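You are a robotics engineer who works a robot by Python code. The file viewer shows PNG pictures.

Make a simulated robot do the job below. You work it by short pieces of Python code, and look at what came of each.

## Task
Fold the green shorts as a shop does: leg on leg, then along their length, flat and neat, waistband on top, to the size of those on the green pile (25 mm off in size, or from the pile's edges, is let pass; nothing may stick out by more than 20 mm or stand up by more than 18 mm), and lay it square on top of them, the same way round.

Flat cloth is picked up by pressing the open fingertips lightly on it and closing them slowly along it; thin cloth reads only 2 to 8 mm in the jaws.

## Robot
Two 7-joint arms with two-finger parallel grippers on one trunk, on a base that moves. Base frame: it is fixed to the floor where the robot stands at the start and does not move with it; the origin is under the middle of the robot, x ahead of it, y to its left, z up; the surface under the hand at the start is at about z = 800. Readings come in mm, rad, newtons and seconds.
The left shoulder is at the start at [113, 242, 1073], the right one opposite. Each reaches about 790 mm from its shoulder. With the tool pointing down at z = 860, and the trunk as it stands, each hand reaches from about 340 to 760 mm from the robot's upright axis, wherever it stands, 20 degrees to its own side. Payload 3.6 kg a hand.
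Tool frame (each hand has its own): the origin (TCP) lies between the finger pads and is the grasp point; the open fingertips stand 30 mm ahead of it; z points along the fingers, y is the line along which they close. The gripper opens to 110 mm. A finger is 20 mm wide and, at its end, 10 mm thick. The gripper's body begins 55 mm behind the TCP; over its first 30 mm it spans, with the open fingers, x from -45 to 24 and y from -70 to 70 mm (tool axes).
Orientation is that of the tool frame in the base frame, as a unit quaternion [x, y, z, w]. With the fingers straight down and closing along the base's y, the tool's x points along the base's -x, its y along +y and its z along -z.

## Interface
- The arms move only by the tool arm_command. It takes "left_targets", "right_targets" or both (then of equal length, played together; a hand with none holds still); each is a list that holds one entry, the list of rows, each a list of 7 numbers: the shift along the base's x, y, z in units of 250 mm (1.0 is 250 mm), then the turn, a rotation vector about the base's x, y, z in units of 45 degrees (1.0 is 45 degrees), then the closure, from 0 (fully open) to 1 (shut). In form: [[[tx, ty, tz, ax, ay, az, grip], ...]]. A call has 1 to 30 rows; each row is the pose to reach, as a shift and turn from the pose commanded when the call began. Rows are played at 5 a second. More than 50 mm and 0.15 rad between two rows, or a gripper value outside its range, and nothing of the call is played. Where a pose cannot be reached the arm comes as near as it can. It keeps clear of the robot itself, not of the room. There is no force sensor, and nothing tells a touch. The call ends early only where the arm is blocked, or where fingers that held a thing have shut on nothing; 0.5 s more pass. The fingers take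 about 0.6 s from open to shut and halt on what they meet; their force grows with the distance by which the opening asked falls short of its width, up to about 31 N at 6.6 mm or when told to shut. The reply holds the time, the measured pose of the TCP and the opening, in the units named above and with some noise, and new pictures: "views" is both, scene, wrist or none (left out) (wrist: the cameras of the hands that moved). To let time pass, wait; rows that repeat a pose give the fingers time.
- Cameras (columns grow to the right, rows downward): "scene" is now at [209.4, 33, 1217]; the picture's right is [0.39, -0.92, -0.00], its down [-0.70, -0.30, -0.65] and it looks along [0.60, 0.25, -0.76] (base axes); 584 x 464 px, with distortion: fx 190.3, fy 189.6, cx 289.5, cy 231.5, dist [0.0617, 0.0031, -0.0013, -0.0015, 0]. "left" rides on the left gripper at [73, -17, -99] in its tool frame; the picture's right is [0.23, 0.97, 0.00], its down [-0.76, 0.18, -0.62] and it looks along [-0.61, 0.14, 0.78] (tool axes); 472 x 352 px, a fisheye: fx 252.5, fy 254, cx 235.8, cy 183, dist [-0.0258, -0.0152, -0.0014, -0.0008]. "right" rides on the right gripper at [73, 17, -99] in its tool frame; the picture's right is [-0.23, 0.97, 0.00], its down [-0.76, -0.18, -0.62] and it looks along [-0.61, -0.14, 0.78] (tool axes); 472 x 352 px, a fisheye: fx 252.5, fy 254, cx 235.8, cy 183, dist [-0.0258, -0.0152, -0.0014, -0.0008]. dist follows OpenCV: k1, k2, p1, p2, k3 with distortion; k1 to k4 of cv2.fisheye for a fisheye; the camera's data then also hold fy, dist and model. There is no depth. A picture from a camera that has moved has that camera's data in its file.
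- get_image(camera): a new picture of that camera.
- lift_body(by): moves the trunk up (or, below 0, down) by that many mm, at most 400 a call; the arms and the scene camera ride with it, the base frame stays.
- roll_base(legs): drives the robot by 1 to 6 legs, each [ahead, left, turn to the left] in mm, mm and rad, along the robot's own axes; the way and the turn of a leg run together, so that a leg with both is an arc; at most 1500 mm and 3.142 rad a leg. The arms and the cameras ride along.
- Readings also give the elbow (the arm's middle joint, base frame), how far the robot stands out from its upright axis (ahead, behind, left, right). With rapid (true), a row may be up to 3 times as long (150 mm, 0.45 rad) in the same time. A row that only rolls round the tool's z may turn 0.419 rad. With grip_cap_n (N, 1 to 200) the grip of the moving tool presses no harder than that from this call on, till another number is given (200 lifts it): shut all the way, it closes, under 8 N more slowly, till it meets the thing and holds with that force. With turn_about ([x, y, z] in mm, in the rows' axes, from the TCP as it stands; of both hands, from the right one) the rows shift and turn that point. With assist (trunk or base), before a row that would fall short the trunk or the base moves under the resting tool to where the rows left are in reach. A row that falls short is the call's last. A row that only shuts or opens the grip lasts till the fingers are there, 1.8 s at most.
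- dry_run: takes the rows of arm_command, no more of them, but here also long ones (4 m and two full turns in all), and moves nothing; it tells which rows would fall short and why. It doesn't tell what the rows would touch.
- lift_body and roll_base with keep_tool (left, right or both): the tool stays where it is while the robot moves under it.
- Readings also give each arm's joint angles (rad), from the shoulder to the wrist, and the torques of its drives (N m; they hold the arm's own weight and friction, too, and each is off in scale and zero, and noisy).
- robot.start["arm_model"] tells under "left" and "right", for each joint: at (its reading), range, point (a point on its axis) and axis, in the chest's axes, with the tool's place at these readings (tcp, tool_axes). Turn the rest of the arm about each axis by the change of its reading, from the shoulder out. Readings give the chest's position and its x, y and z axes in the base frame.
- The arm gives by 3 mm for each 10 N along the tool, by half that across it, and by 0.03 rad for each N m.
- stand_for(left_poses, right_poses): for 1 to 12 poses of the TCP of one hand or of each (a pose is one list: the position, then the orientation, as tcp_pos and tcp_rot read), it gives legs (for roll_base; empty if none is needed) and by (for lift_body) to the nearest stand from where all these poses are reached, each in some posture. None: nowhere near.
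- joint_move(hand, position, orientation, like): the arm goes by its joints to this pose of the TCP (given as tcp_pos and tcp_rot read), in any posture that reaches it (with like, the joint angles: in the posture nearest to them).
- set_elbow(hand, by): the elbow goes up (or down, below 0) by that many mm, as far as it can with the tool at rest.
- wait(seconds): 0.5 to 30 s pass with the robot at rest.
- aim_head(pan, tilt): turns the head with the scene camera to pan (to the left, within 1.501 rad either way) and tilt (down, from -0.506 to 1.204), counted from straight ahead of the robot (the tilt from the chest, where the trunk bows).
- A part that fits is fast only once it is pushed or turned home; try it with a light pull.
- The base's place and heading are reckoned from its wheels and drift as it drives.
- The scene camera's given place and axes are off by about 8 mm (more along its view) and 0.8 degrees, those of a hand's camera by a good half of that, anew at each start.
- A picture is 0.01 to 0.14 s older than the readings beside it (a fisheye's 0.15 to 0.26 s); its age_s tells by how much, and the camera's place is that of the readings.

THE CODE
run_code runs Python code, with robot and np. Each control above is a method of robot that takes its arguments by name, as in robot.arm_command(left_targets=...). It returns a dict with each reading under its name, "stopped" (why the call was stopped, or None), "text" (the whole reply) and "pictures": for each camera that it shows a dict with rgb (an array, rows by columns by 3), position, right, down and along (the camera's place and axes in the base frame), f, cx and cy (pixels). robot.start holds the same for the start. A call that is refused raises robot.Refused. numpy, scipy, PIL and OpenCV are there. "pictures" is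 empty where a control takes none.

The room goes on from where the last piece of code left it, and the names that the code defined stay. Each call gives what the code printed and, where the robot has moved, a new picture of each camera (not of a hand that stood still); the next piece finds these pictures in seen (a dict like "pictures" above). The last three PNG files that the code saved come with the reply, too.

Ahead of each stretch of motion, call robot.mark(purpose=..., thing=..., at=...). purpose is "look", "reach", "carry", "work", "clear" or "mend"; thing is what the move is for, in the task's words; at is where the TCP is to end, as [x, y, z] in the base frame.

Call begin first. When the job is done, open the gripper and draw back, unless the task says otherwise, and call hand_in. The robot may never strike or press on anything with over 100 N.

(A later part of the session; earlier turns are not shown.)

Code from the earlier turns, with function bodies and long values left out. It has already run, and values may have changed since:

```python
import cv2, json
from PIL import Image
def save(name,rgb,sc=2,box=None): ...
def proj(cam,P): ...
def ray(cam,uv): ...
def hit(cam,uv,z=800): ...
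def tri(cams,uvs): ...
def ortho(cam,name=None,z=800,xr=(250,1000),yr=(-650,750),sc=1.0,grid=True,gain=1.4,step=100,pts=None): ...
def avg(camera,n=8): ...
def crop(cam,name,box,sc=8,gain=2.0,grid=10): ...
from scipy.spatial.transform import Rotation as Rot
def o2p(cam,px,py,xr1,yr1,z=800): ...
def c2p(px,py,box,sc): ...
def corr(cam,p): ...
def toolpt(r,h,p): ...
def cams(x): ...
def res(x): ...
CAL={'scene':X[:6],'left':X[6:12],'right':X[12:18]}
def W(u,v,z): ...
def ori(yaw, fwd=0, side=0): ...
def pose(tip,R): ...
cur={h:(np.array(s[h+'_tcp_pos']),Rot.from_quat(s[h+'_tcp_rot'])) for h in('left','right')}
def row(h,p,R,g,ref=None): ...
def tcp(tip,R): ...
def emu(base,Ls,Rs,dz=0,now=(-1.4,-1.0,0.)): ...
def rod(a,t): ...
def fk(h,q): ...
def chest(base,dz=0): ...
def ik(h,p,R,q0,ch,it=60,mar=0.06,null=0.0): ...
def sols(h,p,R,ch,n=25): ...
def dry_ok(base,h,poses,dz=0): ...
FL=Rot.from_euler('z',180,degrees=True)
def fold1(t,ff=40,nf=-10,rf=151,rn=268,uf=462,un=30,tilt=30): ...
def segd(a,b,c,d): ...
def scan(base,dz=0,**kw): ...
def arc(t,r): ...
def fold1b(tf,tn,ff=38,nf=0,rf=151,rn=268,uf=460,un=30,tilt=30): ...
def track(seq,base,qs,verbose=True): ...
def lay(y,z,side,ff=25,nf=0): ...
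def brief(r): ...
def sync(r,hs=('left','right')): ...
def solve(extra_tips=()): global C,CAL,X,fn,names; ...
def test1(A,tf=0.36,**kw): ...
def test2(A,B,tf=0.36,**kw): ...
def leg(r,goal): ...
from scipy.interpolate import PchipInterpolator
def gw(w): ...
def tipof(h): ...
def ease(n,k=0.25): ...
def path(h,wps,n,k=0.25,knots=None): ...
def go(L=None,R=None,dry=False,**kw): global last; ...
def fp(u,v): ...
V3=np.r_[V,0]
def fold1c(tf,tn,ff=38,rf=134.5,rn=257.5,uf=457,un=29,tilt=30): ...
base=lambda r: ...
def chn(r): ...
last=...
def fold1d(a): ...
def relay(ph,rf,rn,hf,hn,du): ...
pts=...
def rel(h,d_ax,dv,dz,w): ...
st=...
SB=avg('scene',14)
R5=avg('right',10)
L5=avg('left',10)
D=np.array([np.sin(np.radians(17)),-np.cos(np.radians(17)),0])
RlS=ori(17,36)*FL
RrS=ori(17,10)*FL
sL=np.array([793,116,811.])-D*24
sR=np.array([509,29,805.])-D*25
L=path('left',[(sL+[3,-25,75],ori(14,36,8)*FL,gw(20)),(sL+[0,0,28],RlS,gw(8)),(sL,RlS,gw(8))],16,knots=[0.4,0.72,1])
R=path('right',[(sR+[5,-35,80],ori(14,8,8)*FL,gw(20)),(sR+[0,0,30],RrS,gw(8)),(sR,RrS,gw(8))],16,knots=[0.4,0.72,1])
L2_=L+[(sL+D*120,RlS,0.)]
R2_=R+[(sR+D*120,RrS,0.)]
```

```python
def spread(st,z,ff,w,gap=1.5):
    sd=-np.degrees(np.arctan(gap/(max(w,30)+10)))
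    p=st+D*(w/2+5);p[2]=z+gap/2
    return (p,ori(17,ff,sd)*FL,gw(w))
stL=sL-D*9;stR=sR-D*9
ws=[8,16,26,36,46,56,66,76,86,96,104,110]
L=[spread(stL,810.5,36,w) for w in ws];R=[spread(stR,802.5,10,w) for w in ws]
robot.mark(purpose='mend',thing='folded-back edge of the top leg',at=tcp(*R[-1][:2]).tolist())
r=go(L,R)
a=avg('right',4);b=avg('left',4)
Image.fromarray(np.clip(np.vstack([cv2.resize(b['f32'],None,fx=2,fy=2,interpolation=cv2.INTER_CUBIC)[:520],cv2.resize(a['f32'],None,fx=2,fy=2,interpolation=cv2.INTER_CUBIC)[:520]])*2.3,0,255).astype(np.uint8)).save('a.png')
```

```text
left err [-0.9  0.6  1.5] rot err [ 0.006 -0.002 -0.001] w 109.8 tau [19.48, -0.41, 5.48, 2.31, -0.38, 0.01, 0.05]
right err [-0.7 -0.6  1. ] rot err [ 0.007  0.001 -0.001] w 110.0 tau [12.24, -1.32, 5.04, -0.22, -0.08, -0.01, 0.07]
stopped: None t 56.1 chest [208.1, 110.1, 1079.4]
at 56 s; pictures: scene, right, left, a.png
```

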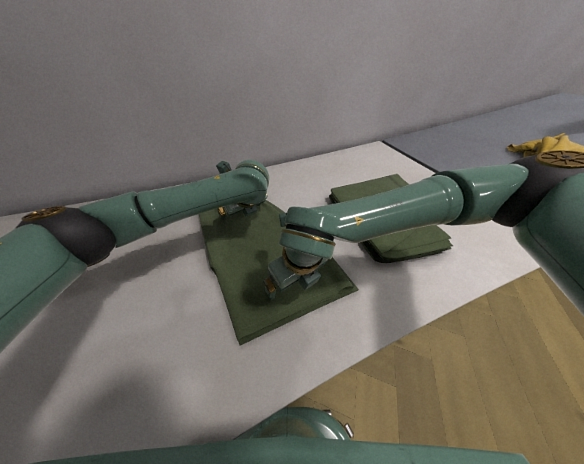

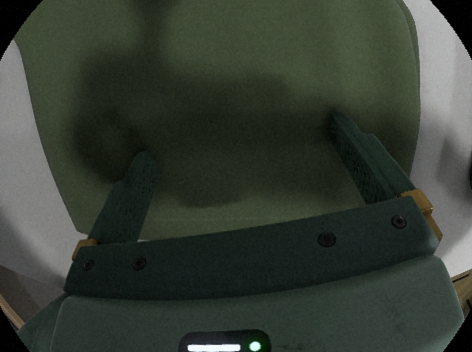

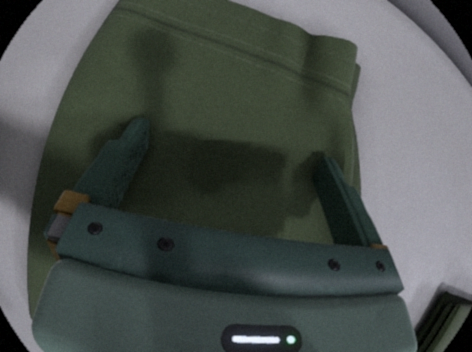

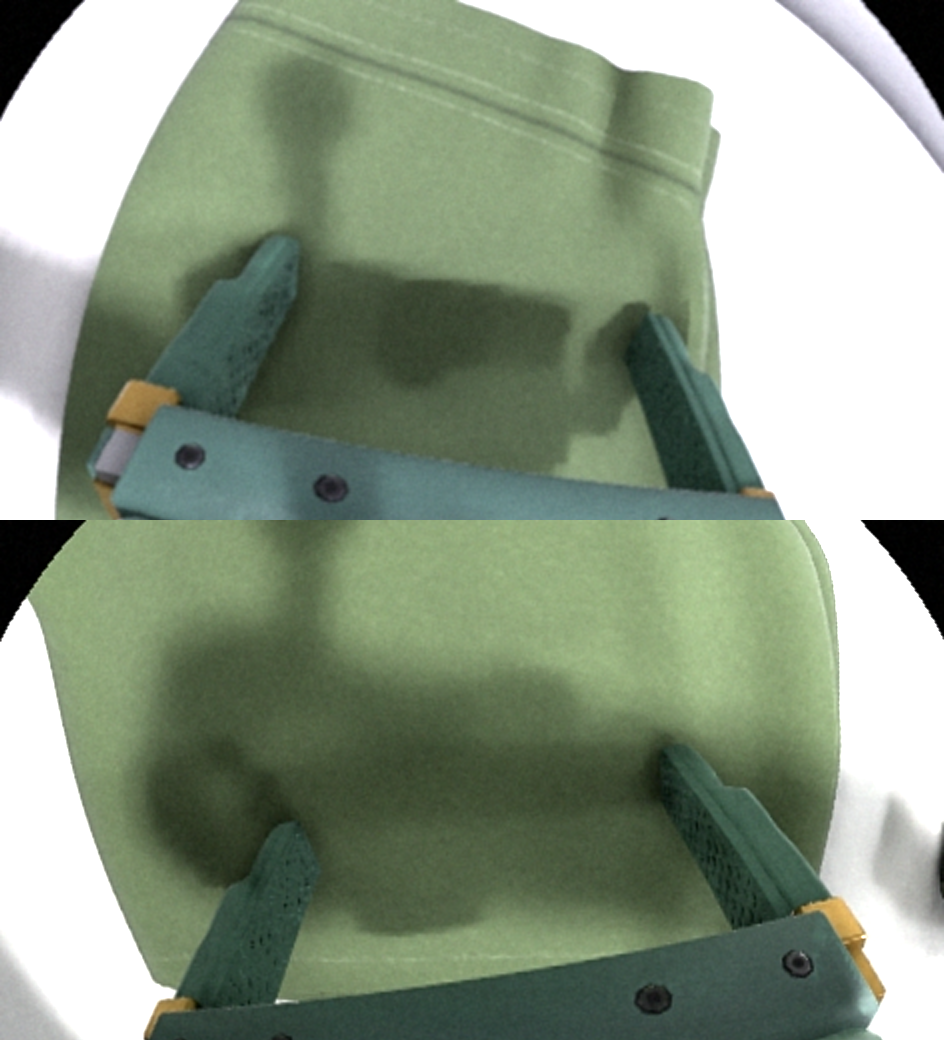

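```python
R2=ori(6.85-90)
hL=W(205,-32,885);hR=W(205,-264,885)
L=path('left',[(tipof('left')+[0,0,30],cur['left'][1],0.),((tipof('left')+hL)/2*[1,1,0]+[0,25,885],ori(57,18)*FL,gw(85)),(hL,R2,gw(64))],20,knots=[0.15,0.57,1],k=0.2)
R=path('right',[(tipof('right')+[0,0,30],cur['right'][1],0.),((tipof('right')+hR)/2*[1,1,0]+[0,-20,885],ori(57,4)*FL,gw(85)),(hR,R2,gw(64))],20,knots=[0.15,0.57,1],k=0.2)
if go(L,R,dry=True):
    robot.mark(purpose='reach',thing='green shorts at the cross-fold line',at=tcp(*R[-1][:2]).tolist())
    r=go(L,R);brief(r)
    SB=avg('scene',8);R6=avg('right',6);L6=avg('left',6)
    pts=[W(0,-314.5,0),W(0,-34,0),W(188.6,0,0),W(475,0,0),W(475,-195,0),hL,hR]
    ortho(corr(SB,CAL['scene']),'a.png',z=806,xr=(340,960),yr=(-200,360),sc=2,step=50,pts=pts,gain=1.8)
    a=ortho(corr(L6,CAL['left']),None,z=806,xr=(380,940),yr=(-50,290),sc=2,step=50,pts=pts,gain=1.8)
    b=ortho(corr(R6,CAL['right']),None,z=806,xr=(380,940),yr=(-200,140),sc=2,step=50,pts=pts,gain=1.8)
    Image.fromarray(np.hstack([a,b])).save('b.png')
```

```text
left max step 20 mm 0.106 rad
right max step 18 mm 0.098 rad
every row is in reach
left err [-0.4 -0.3  0.9] rot err [ 0.004 -0.001 -0.001] w 63.1 tau [16.97, -0.66, 6.11, -1.0, 0.1, -0.14, -0.11]
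right err [-0.3 -0.9  0.3] rot err [0.005 0.003 0.001] w 63.1 tau [15.73, -0.44, 5.89, -1.88, 0.05, -0.26, 0.08]
stopped: None t 60.9 chest [208.6, 110.0, 1079.4]
stopped: None t 60.9 base [118.4, 135.4, -0.288] chest [208.6, 110.0, 1079.4]
left [623.6, 171.8, 915.9] [0.664, 0.748, 0.002, -0.001] w 63.1 q [1.906, 0.777, -1.552, 2.023, 2.293, -1.974, 0.731] tau [16.97, -0.66, 6.11, -1.0, 0.1, -0.14, -0.11]
right [651.3, -59.2, 915.3] [0.663, 0.748, 0.001, -0.003] w 63.1 q [2.073, 0.222, -1.824, 1.389, -1.819, 1.705, -1.379] tau [15.73, -0.44, 5.89, -1.88, 0.05, -0.26, 0.08]
at 61 s; pictures: scene, right, left, a.png, b.png
```

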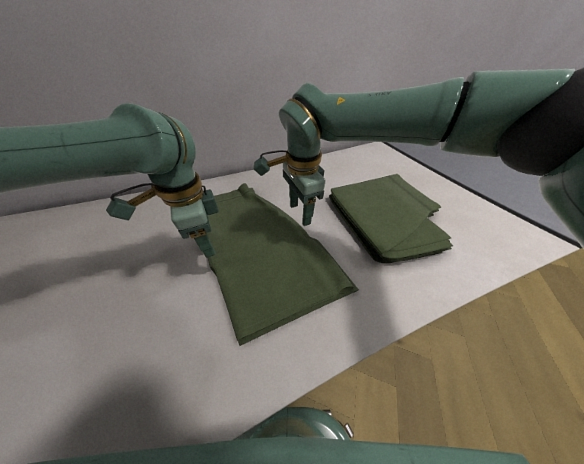

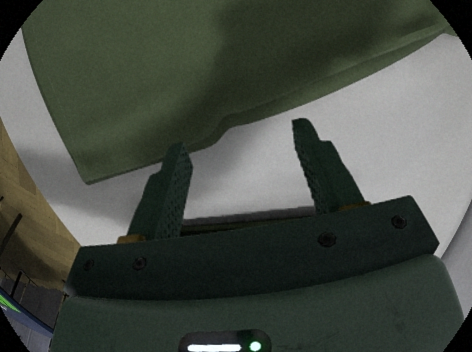

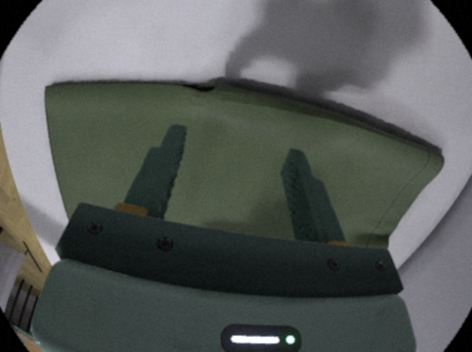

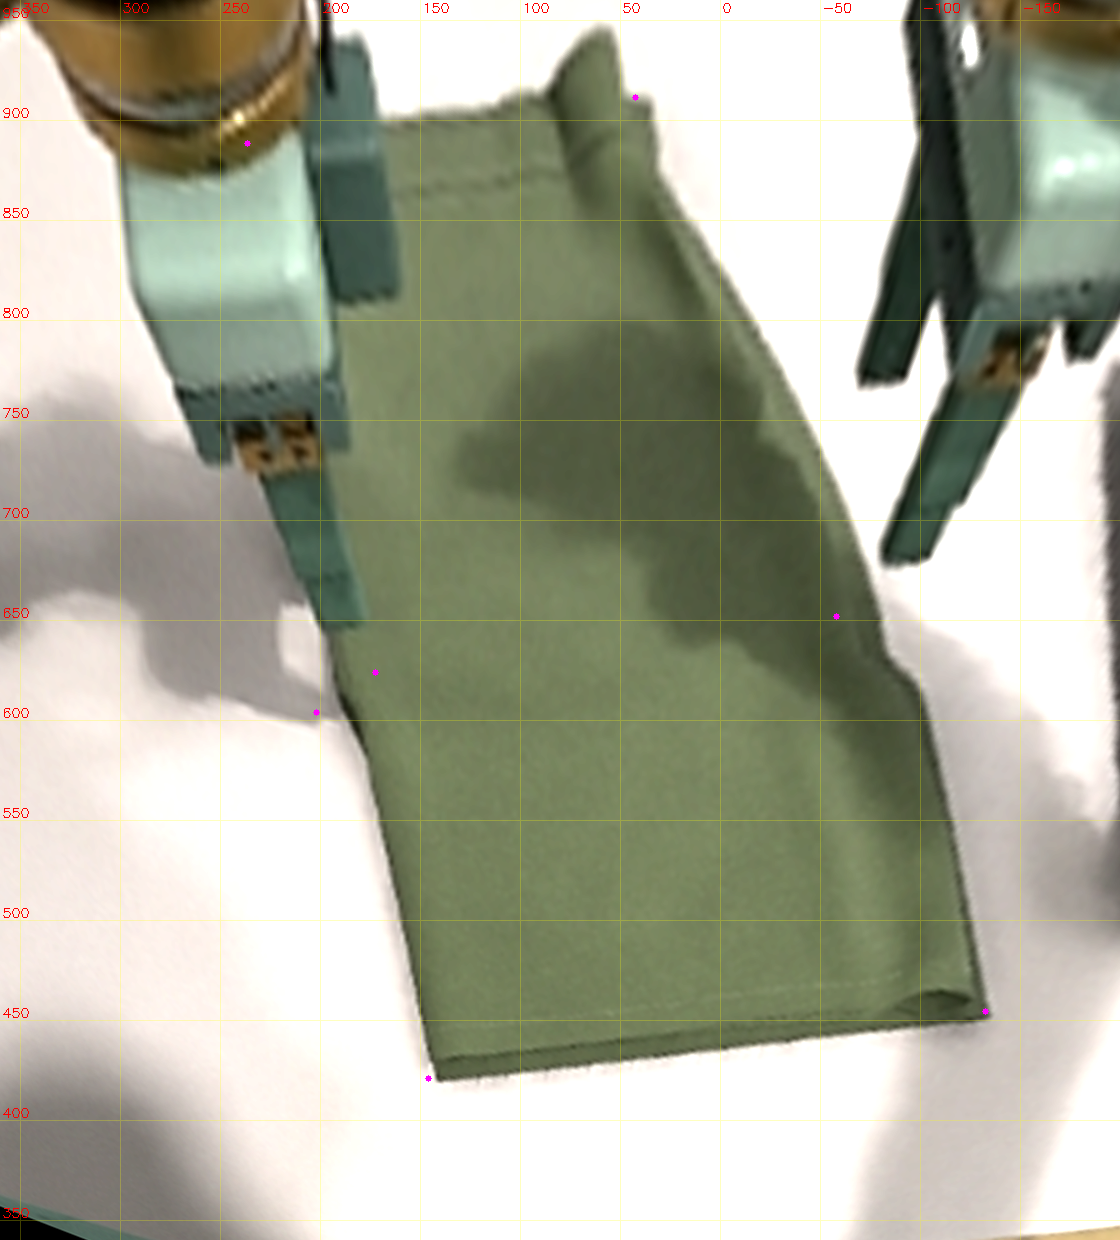

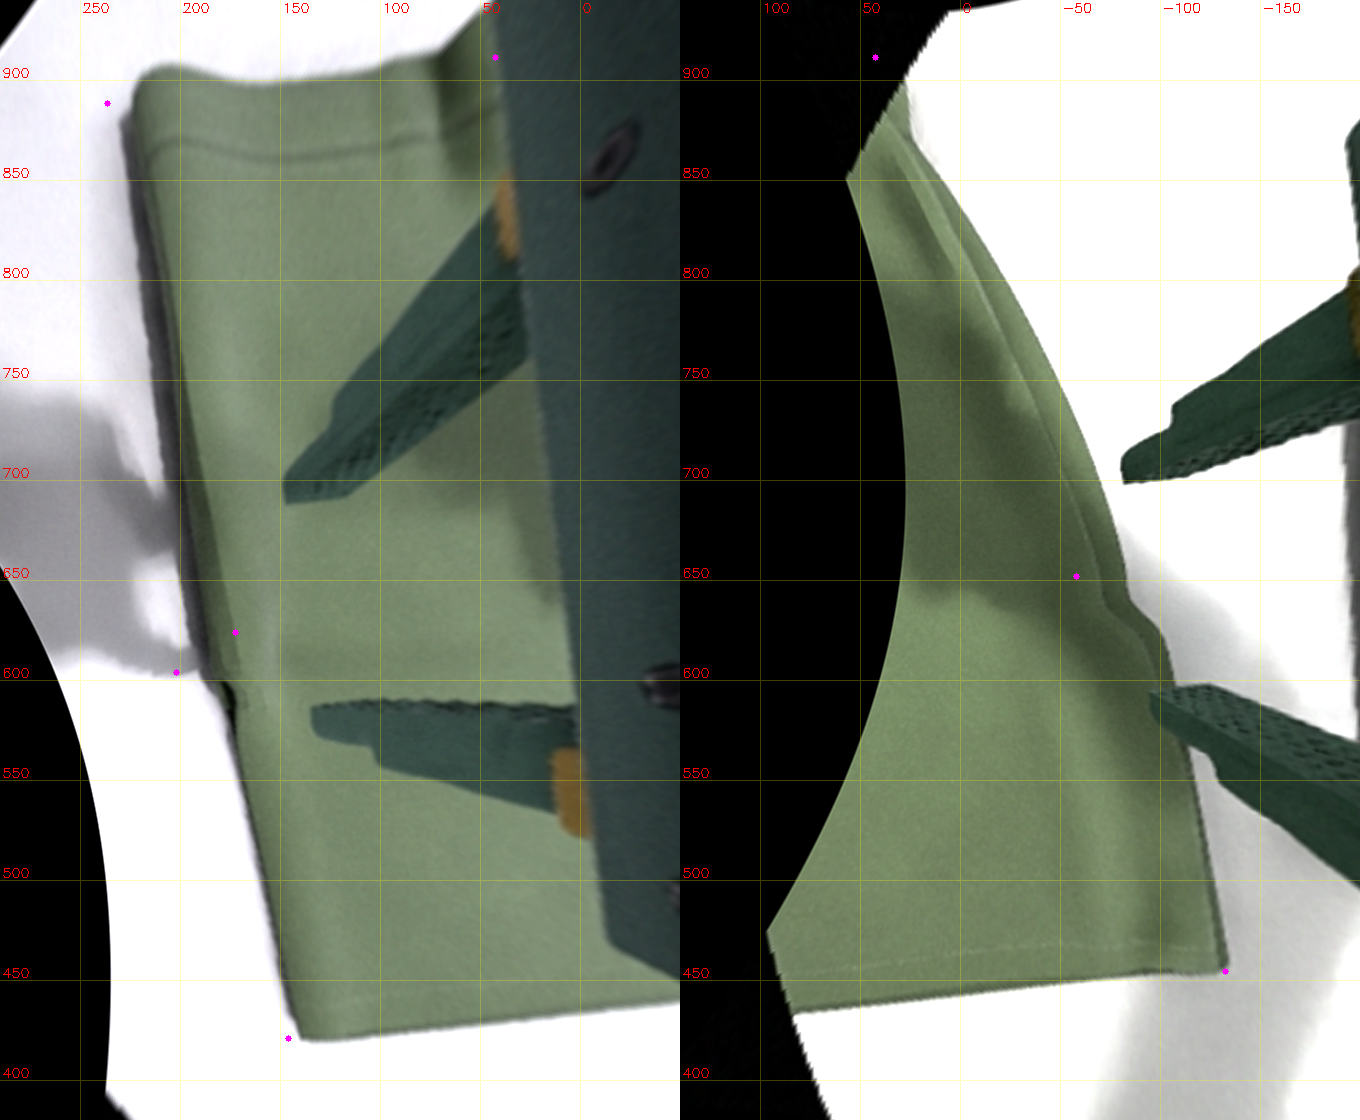

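```python
gL=W(204,-39,802.5);gR=W(204,-256,801)
L=path('left',[(gL+[0,0,25],R2,gw(58)),(gL,R2,gw(58))],9,knots=[0.6,1])
R=path('right',[(gR+[0,0,25],R2,gw(58)),(gR,R2,gw(58))],9,knots=[0.6,1])
robot.mark(purpose='reach',thing='green shorts at the cross-fold line',at=tcp(gR,R2).tolist())
r=go(L,R)
```

```text
left err [-0.5 -0.1  4.4] rot err [ 0.001 -0.001  0.001] w 57.4 tau [12.64, 0.42, 3.45, 1.5, 0.43, 0.29, 0.0]
right err [-0.2 -1.2  1. ] rot err [0.003 0.003 0.001] w 57.2 tau [14.89, -0.72, 4.9, -0.84, 0.05, -0.22, 0.11]
stopped: None t 63.3 chest [207.7, 110.5, 1079.9]
at 63 s; pictures: scene, right, left
```

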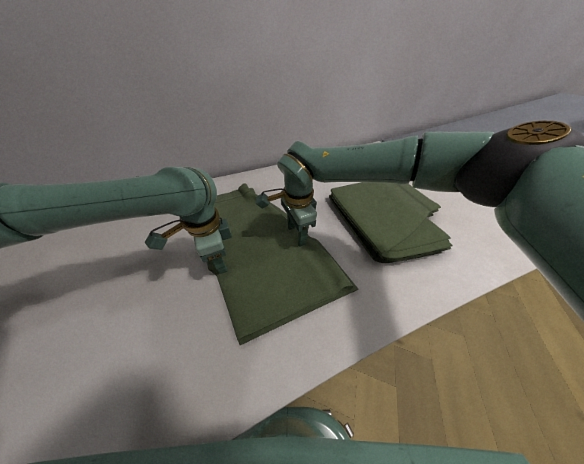

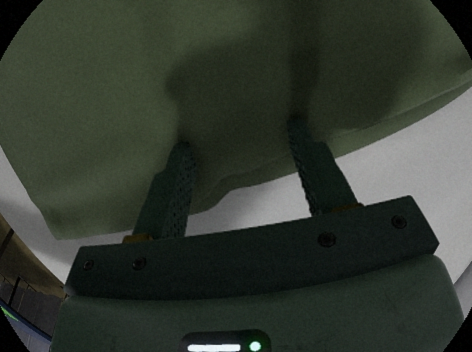

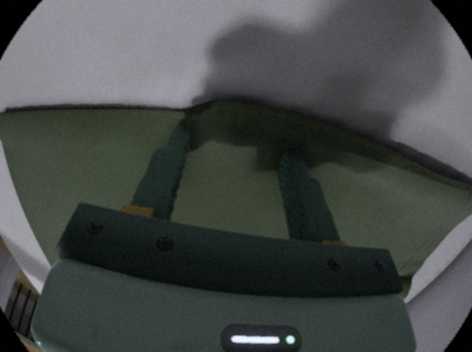

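```python
ws=[57,52,47,42,37,32,27,22,16,8,0,0,0]
L=[(gL+[0,0,0.7],R2,gw(w)) for w in ws];R=[(gR+[0,0,-1.7],R2,gw(w)) for w in ws]
r=go(L,R)
a=avg('right',4);b=avg('left',4);SB=avg('scene',6)
Image.fromarray(np.clip(np.vstack([cv2.resize(b['f32'],None,fx=2.5,fy=2.5,interpolation=cv2.INTER_CUBIC)[100:640],cv2.resize(a['f32'],None,fx=2.5,fy=2.5,interpolation=cv2.INTER_CUBIC)[100:640]])*2.6,0,255).astype(np.uint8)).save('a.png')
crop(SB,'b.png',(180,170,380,355),6,gain=2.3,grid=0)
```

```text
left err [-1.3 -1.3  4.2] rot err [ 0.    -0.003  0.001] w 7.6 tau [13.23, 1.29, 3.65, -0.15, -0.35, -0.26, -0.06]
right err [-0.7 -1.   2.5] rot err [ 0.    -0.006  0.002] w 10.8 tau [13.17, -1.02, 4.1, -1.04, 0.08, -0.12, -0.04]
stopped: None t 66.4 chest [207.4, 110.4, 1079.8]
at 66 s; pictures: scene, right, left, a.png, b.png
```

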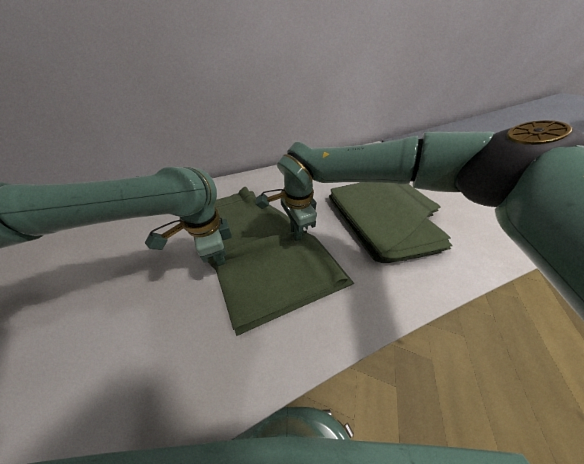

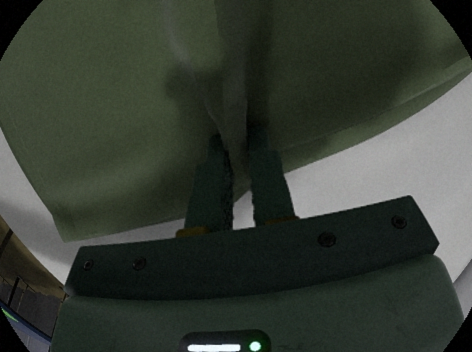

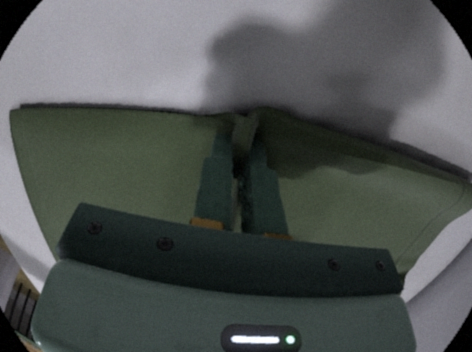

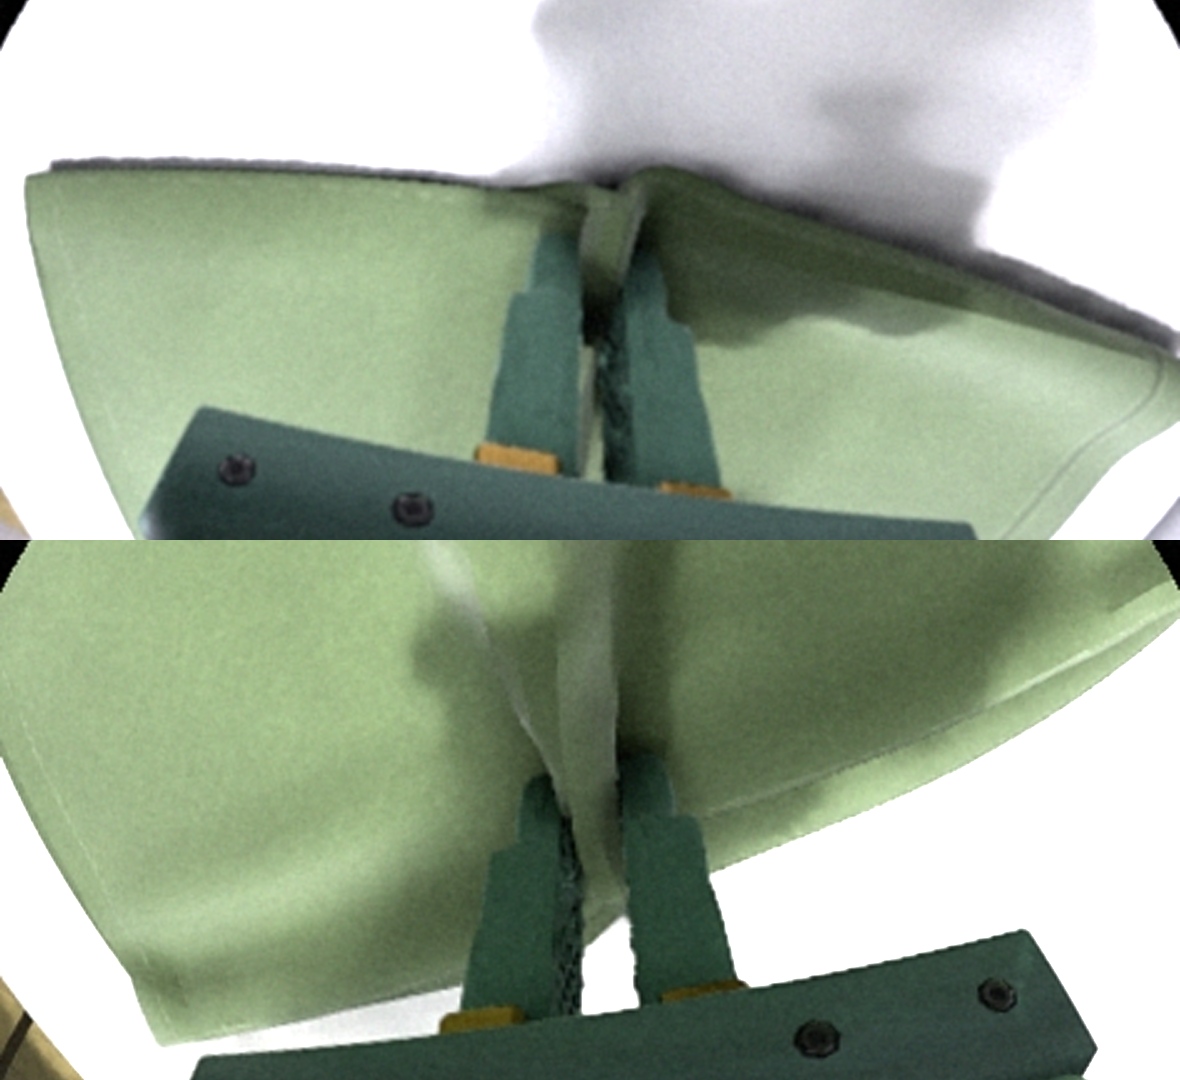

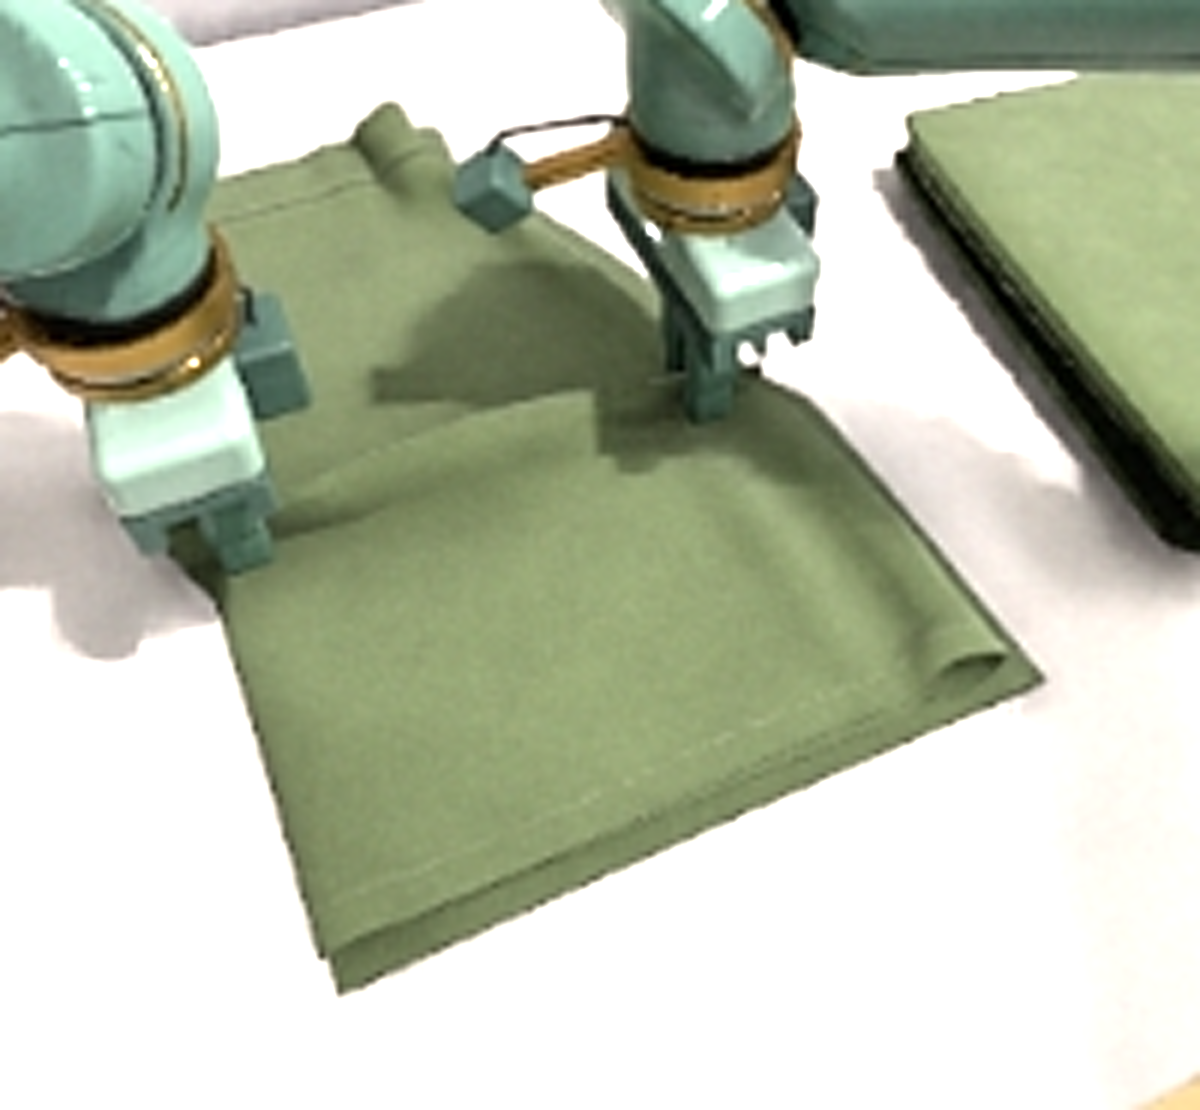

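```python
ortho(corr(SB,CAL['scene']),'a.png',z=806,xr=(340,960),yr=(-200,360),sc=2,step=50,pts=pts[:5]+[gL,gR],gain=1.8)
NOW=base(last);print(NOW)
def inb(b,pr,now=None):
    now=now or NOW
    Rd=Rot.from_euler('z',now[2]-b[2],degrees=True);return (Rd.apply(pr[0]-np.r_[b[:2],0])+np.r_[now[:2],0],Rd*pr[1])
def dry(seq):
    return robot.dry_run(left_targets=[[row('left',tcp(*q[0][:2]),q[0][1],1.0) for q in seq]],right_targets=[[row('right',tcp(*q[1][:2]),q[1][1],1.0) for q in seq]])['text']
HS=108.5
def pair(cx,cy,z,ang,side=0,ffl=0,ffr=0):
    # ang: direction from right to left grip (deg); side>0 leans the fingers toward the waistband side
    e=np.array([np.cos(np.radians(ang)),np.sin(np.radians(ang)),0]);c=np.array([cx,cy,z])
    return [(c+HS*e,ori(ang,ffl,-side)*FL),(c-HS*e,ori(ang,ffr,-side)*FL)]
c0=(gL+gR)/2;print(c0,(pair(*c0,96.85)[0][1]*R2.inv()).magnitude())
for z in(1000,1060,1100,1120):
    print(z,dry([pair(c0[0],c0[1],900,96.85),pair(c0[0],c0[1],z,96.85)])[:200])
```

```text
(118.3, 135.4, np.float64(-16.501184499767707))
[636.736  57.284 801.75 ] 1.1102230246251563e-16
1000 every row is in reach
1060 every row is in reach
1100 left hand would fall short: row 2 (row 2: joint 5 at its end (1 is at the shoulder); short by 29.0 mm and 0.0 rad; another posture of the arm reaches the last pose; with assist the robot looks for a p
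1120 left hand would fall short: row 2 (row 2: joint 5 at its end (1 is at the shoulder); short by 50.0 mm and 0.0 rad; another posture of the arm reaches the last pose; with assist the robot looks for a p
at 66 s; pictures: scene, a.png
```

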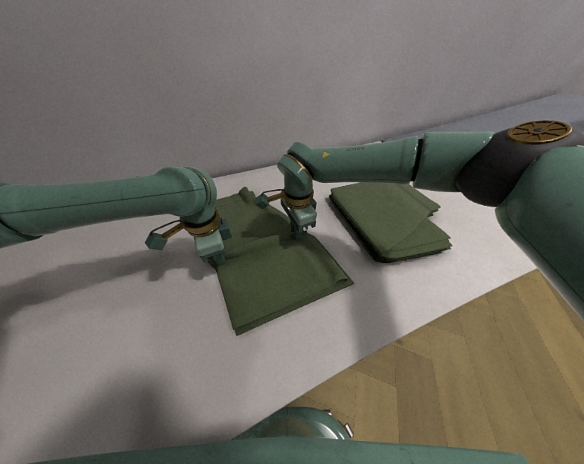

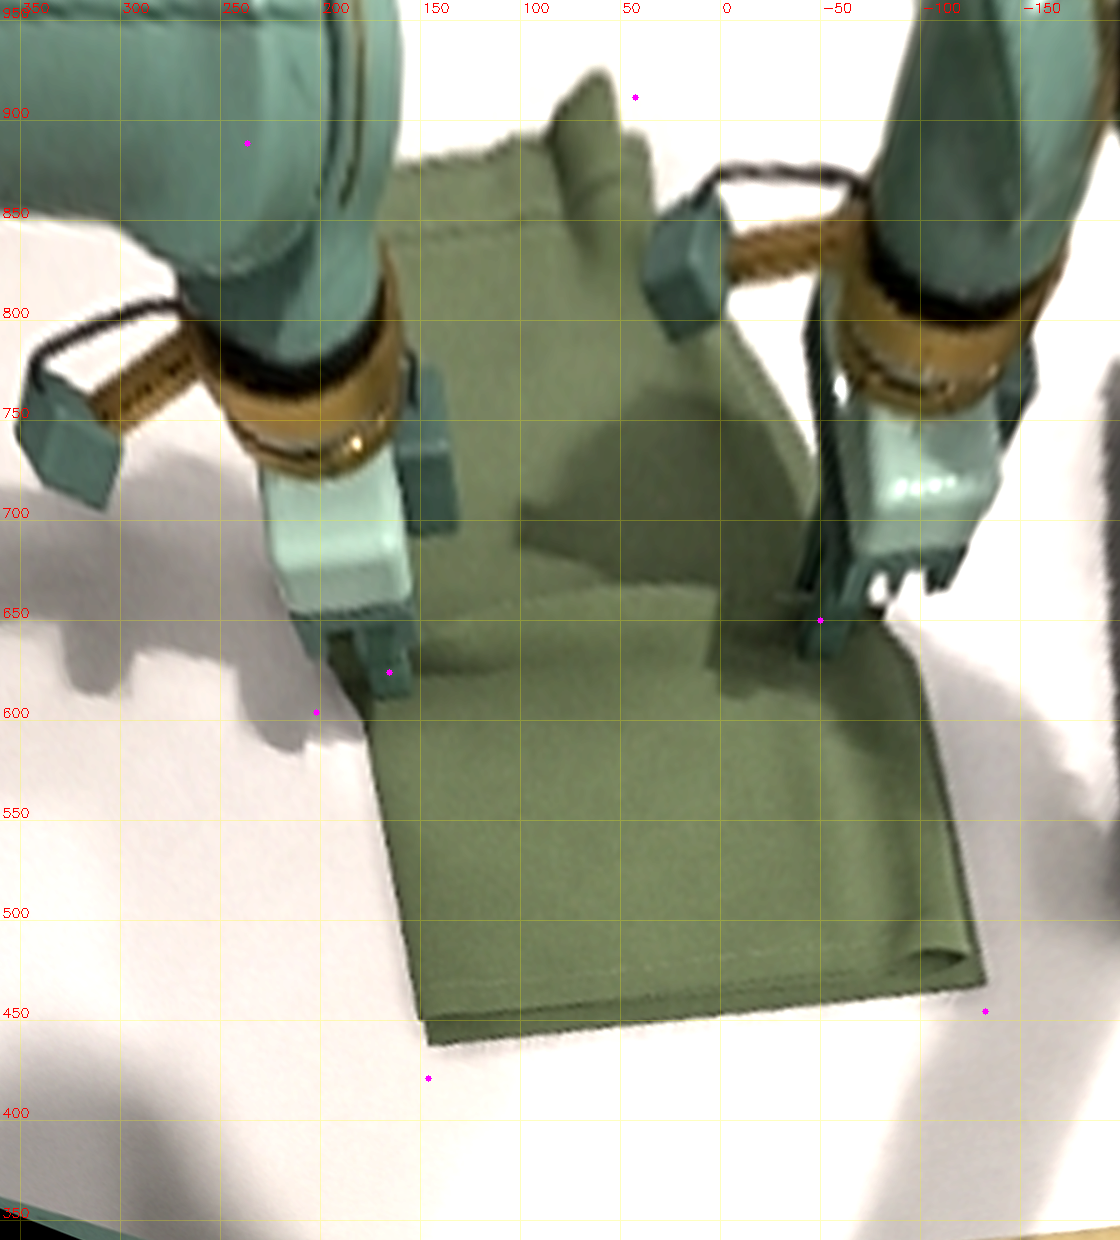

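```python
PX=638.5
def liftseq():
    return [pair(c0[0],c0[1],900,96.85),pair(c0[0],c0[1],1000,96.85),pair(c0[0],c0[1]-15,1065,85,3,5,0),pair(c0[0],c0[1]-70,1105,55,12,15,5),pair(c0[0],c0[1]-140,1110,25,18,25,10)]
def layseq(send=50,ffl=(30,20),ffr=(10,0)):
    o=[]
    for y,z,sd,a in[(-490,1108,20,0),(-490,1080,22,0),(-460,1060,25,0.1),(-425,1028,28,0.2),(-330,943,38,0.6),(-235,858,send,1),(-235+45*np.sin(np.radians(send)),858+45*np.cos(np.radians(send))+5,send,1)]:
        o.append(pair(PX,y,z,2.5,sd,ffl[0]+a*(ffl[1]-ffl[0]),ffr[0]+a*(ffr[1]-ffr[0])))
    return o
print(dry(liftseq()))
import re
for Cc in[(150,-100,-20),(150,-100,-12),(145,-60,-25),(145,-60,-18),(155,-140,-10),(155,-140,-18),(150,-100,-28),(140,-30,-30)]:
    t=dry(liftseq()+[[inb(Cc,p) for p in q] for q in layseq()])
    print(Cc,[m[:105] for m in t.split('\n')])
```

```text
every row is in reach
(150, -100, -20) ['left hand would fall short: row 6, 7, 8 (row 6: the arm would meet the other arm; short by 59.0 mm and 0.', 'right hand would fall short: row 12 (row 12: joint 2, 6 at its end (1 is at the shoulder); short by 11.0 ']
(150, -100, -12) ['left hand would fall short: row 6, 7, 8 (row 6: joint 2 at its end (1 is at the shoulder); short by 120.0']
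(145, -60, -25) ['left hand would fall short: row 6, 7, 8 (row 6: joint 2 at its end (1 is at the shoulder); short by 60.0 ']
(145, -60, -18) ['left hand would fall short: row 6, 7, 8 (row 6: joint 2 at its end (1 is at the shoulder); short by 117.0']
(155, -140, -10) ['left hand would fall short: row 6, 7, 8 (row 6: the arm would meet the other arm; short by 111.0 mm and 0']
(155, -140, -18) ['left hand would fall short: row 6, 7 (row 6: the arm would meet the other arm; short by 69.0 mm and 0.157', 'right hand would fall short: row 11, 12 (row 11: joint 2, 6 at its end (1 is at the shoulder); short by 4']
(150, -100, -28) ['left hand would fall short: row 6, 7 (row 6: the arm would meet the other arm; short by 21.0 mm and 0.035', 'right hand would fall short: row 11, 12 (row 11: joint 2 at its end (1 is at the shoulder); short by 26.0']
(140, -30, -30) ['left hand would fall short: row 6, 7, 8 (row 6: joint 2 at its end (1 is at the shoulder); short by 61.0 ', 'right hand would fall short: row 12 (row 12: joint 2, 5, 6 at its end (1 is at the shoulder); short by 5.']
at 66 s; pictures: scene
```

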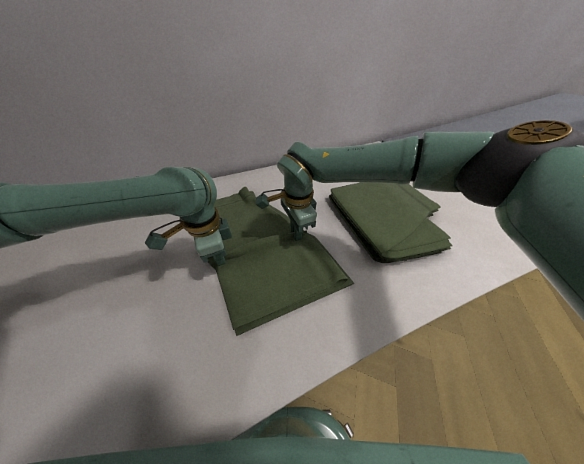

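```python
def layseq(s0=48,send=48,ffl=(20,15),ffr=(10,0),y0=-470):
    o=[]
    for y,z,a in[(y0,1105,0),(y0,1072,0),(-440,1050,0.1),(-405,1018,0.2),(-320,940,0.6),(-235,858,1),(-235+30*np.sin(np.radians(send)),858+30*np.cos(np.radians(send))+12,1)]:
        o.append(pair(PX,y,z,2.5,s0+a*(send-s0),ffl[0]+a*(ffl[1]-ffl[0]),ffr[0]+a*(ffr[1]-ffr[0])))
    return o
def short(t): return [(m[0],re.search(r'row [\d, ]+',m).group(0),re.search(r': ([^;:]*);',m).group(1)[:22],re.search(r'short by ([\d.]+)',m).group(1)) for m in t.split('\n') if 'short by' in m]
for kw in[dict(),dict(ffl=(10,10),ffr=(0,0)),dict(ffl=(25,15),ffr=(20,0))]:
  print(kw)
  for Cc in[(150,-100,-20),(150,-100,-26),(155,-120,-15),(155,-120,-22),(150,-80,-24),(155,-140,-12)]:
    t=dry(liftseq()+[[inb(Cc,p) for p in q] for q in layseq(**kw)])
    print('  ',Cc,short(t))
```

```text
{}
   (150, -100, -20) []
   (150, -100, -26) [('r', 'row 11, 12 ', 'joint 2, 5, 6 at its e', '8.0')]
   (155, -120, -15) []
   (155, -120, -22) [('r', 'row 12 ', 'joint 2, 6 at its end ', '37.0')]
   (150, -80, -24) []
   (155, -140, -12) []
{'ffl': (10, 10), 'ffr': (0, 0)}
   (150, -100, -20) []
   (150, -100, -26) [('r', 'row 11, 12 ', 'joint 2, 5, 6 at its e', '8.0')]
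   (155, -120, -15) []
   (155, -120, -22) [('r', 'row 12 ', 'joint 2, 6 at its end ', '37.0')]
   (150, -80, -24) []
   (155, -140, -12) []
{'ffl': (25, 15), 'ffr': (20, 0)}
   (150, -100, -20) []
   (150, -100, -26) [('r', 'row 11, 12 ', 'joint 2, 5, 6 at its e', '7.0')]
   (155, -120, -15) []
   (155, -120, -22) [('r', 'row 12 ', 'joint 2, 6 at its end ', '37.0')]
   (150, -80, -24) []
   (155, -140, -12) []
at 66 s; pictures: scene
```

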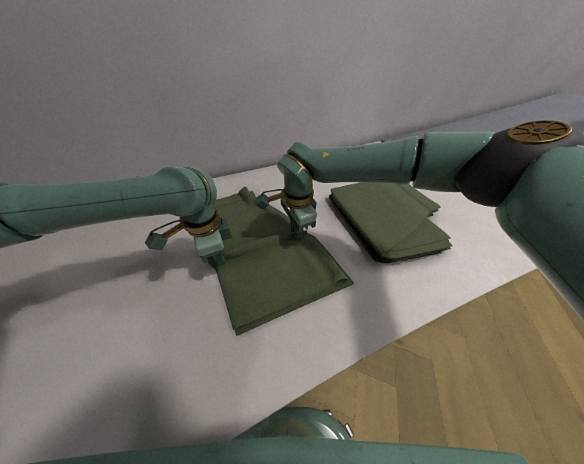

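```python
HS=109.3
def pairpath(keys,n,k=0.25,knots=None):
    keys=np.array(keys,float);kn=np.linspace(0,1,len(keys)) if knots is None else np.array(knots)
    Q=PchipInterpolator(kn,keys)(np.clip(ease(n,k),0,1));seq=[pair(*q) for q in Q]
    return [q[0]+(1.0,) for q in seq],[q[1]+(1.0,) for q in seq]
K0=[c0[0],c0[1],803,96.85,0,0,0];K1=[c0[0],c0[1],1055,96.85,0,0,0]
L,R=pairpath([K0,K1],18,0.3)
if go(L,R,dry=True):
    robot.mark(purpose='work',thing='green shorts, folded along their length',at=tcp(*R[-1][:2]).tolist())
    r=go(L,R);SB=avg('scene',5);save('a.png',np.clip(SB['f32']*1.6,0,255).astype(np.uint8),2.5,box=(80,40,480,400))
```

```text
left max step 18 mm 0.000 rad
right max step 18 mm 0.000 rad
every row is in reach
left err [ 0.5 -0.5 -0.3] rot err [ 0.007  0.005 -0.004] w 7.2 tau [17.64, -1.06, 5.67, -3.17, 0.14, -0.19, 0.01]
right err [ 0.3 -1.  -0.7] rot err [ 0.006 -0.005  0.002] w 10.4 tau [15.18, 1.04, 4.68, -3.69, 0.02, -0.14, 0.14]
stopped: None t 70.5 chest [209.3, 110.1, 1078.9]
at 73 s; pictures: scene, right, left, a.png
```

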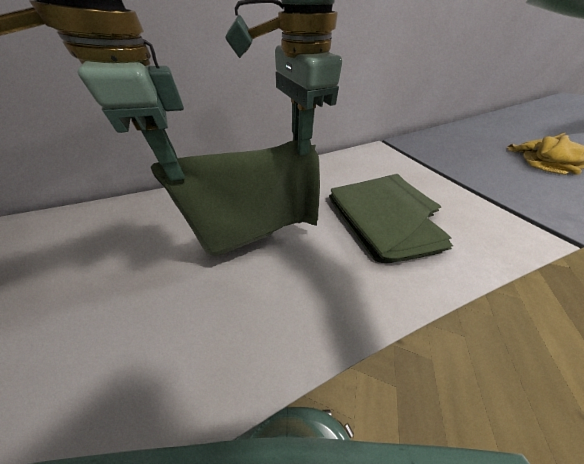

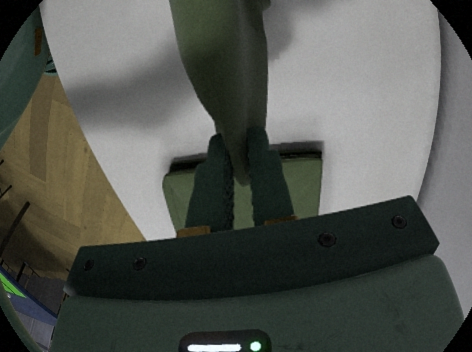

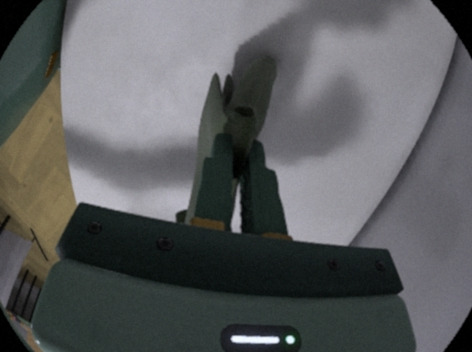

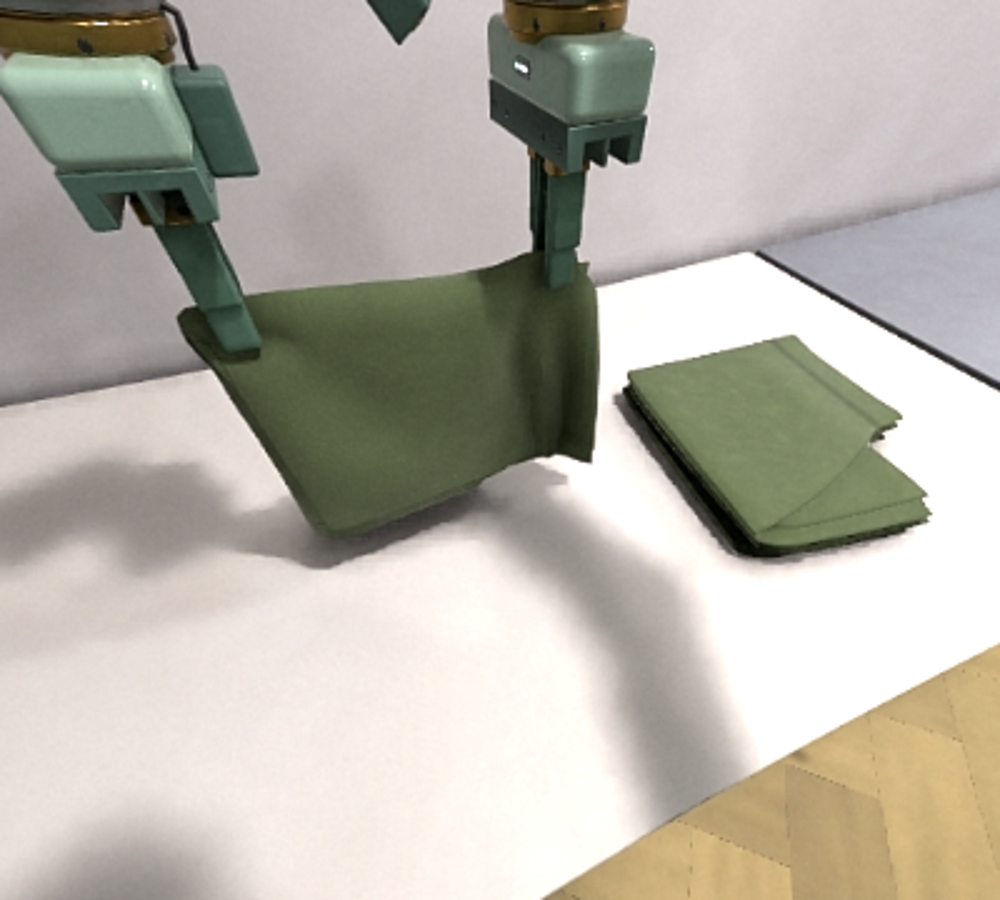

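```python
K2=[c0[0],c0[1]-10,1090,82,8,0,0];K3=[c0[0],c0[1]-60,1112,50,25,3,0];K4=[c0[0]-15,c0[1]-150,1114,15,40,8,0]
L,R=pairpath([K1,K2,K3,K4],28,0.3,knots=[0,0.22,0.58,1])
Cc=(150,-105,-17)
t=dry([[l,r_] for l,r_ in list(zip(L,R))[3::4]]+[[inb(Cc,p) for p in q] for q in layseq(ffl=(8,5),ffr=(0,0))]);print(t)
if go(L,R,dry=True) and 'every' in t:
    robot.mark(purpose='carry',thing='folded green shorts to the green pile',at=[530,-470,1130])
    r=go(L,R)
    r=robot.roll_base(legs=leg(last,Cc));brief(r);last=r;sync(r);print(r['text'][-80:])
    SC=avg('scene',6);save('a.png',np.clip(SC['f32']*1.6,0,255).astype(np.uint8),2.5)
```

```text
every row is in reach
left max step 15 mm 0.082 rad
right max step 9 mm 0.084 rad
every row is in reach
left err [-0.2 -0.4  0.2] rot err [0.005 0.    0.007] w 6.7 tau [21.68, 0.42, 4.63, 3.69, -0.48, 0.48, -0.13]
right err [ 0.3 -1.1 -0.7] rot err [0.002 0.003 0.004] w 9.7 tau [10.04, 1.88, 3.02, -4.29, -0.22, -0.09, -0.02]
stopped: None t 78.9 chest [208.8, 110.2, 1079.6]
stopped: None t 81.7 base [149.0, -106.9, -0.302] chest [239.0, -132.8, 1079.4]
left [745.7, -298.8, 1136.7] [0.928, 0.139, 0.108, 0.329] w 6.7 q [1.754, 0.07, -0.665, 1.372, 1.761, -2.147, -0.798] tau [22.22, 0.11, 4.59, 3.33, -0.38, 0.38, -0.09]
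right [538.1, -351.6, 1136.7] [0.933, 0.117, 0.042, 0.339] w 9.7 q [2.803, 0.241, -1.904, 1.852, -2.021, 2.339, -0.101] tau [10.1, 1.48, 2.61, -4.44, -0.1, 0.01, -0.01]
2981, 0.9545, 0.0003], [0.2487, -0.0779, 0.9654]]
head pan, tilt: [0.002, 0.848]
at 84 s; pictures: scene, right, left, a.png
```

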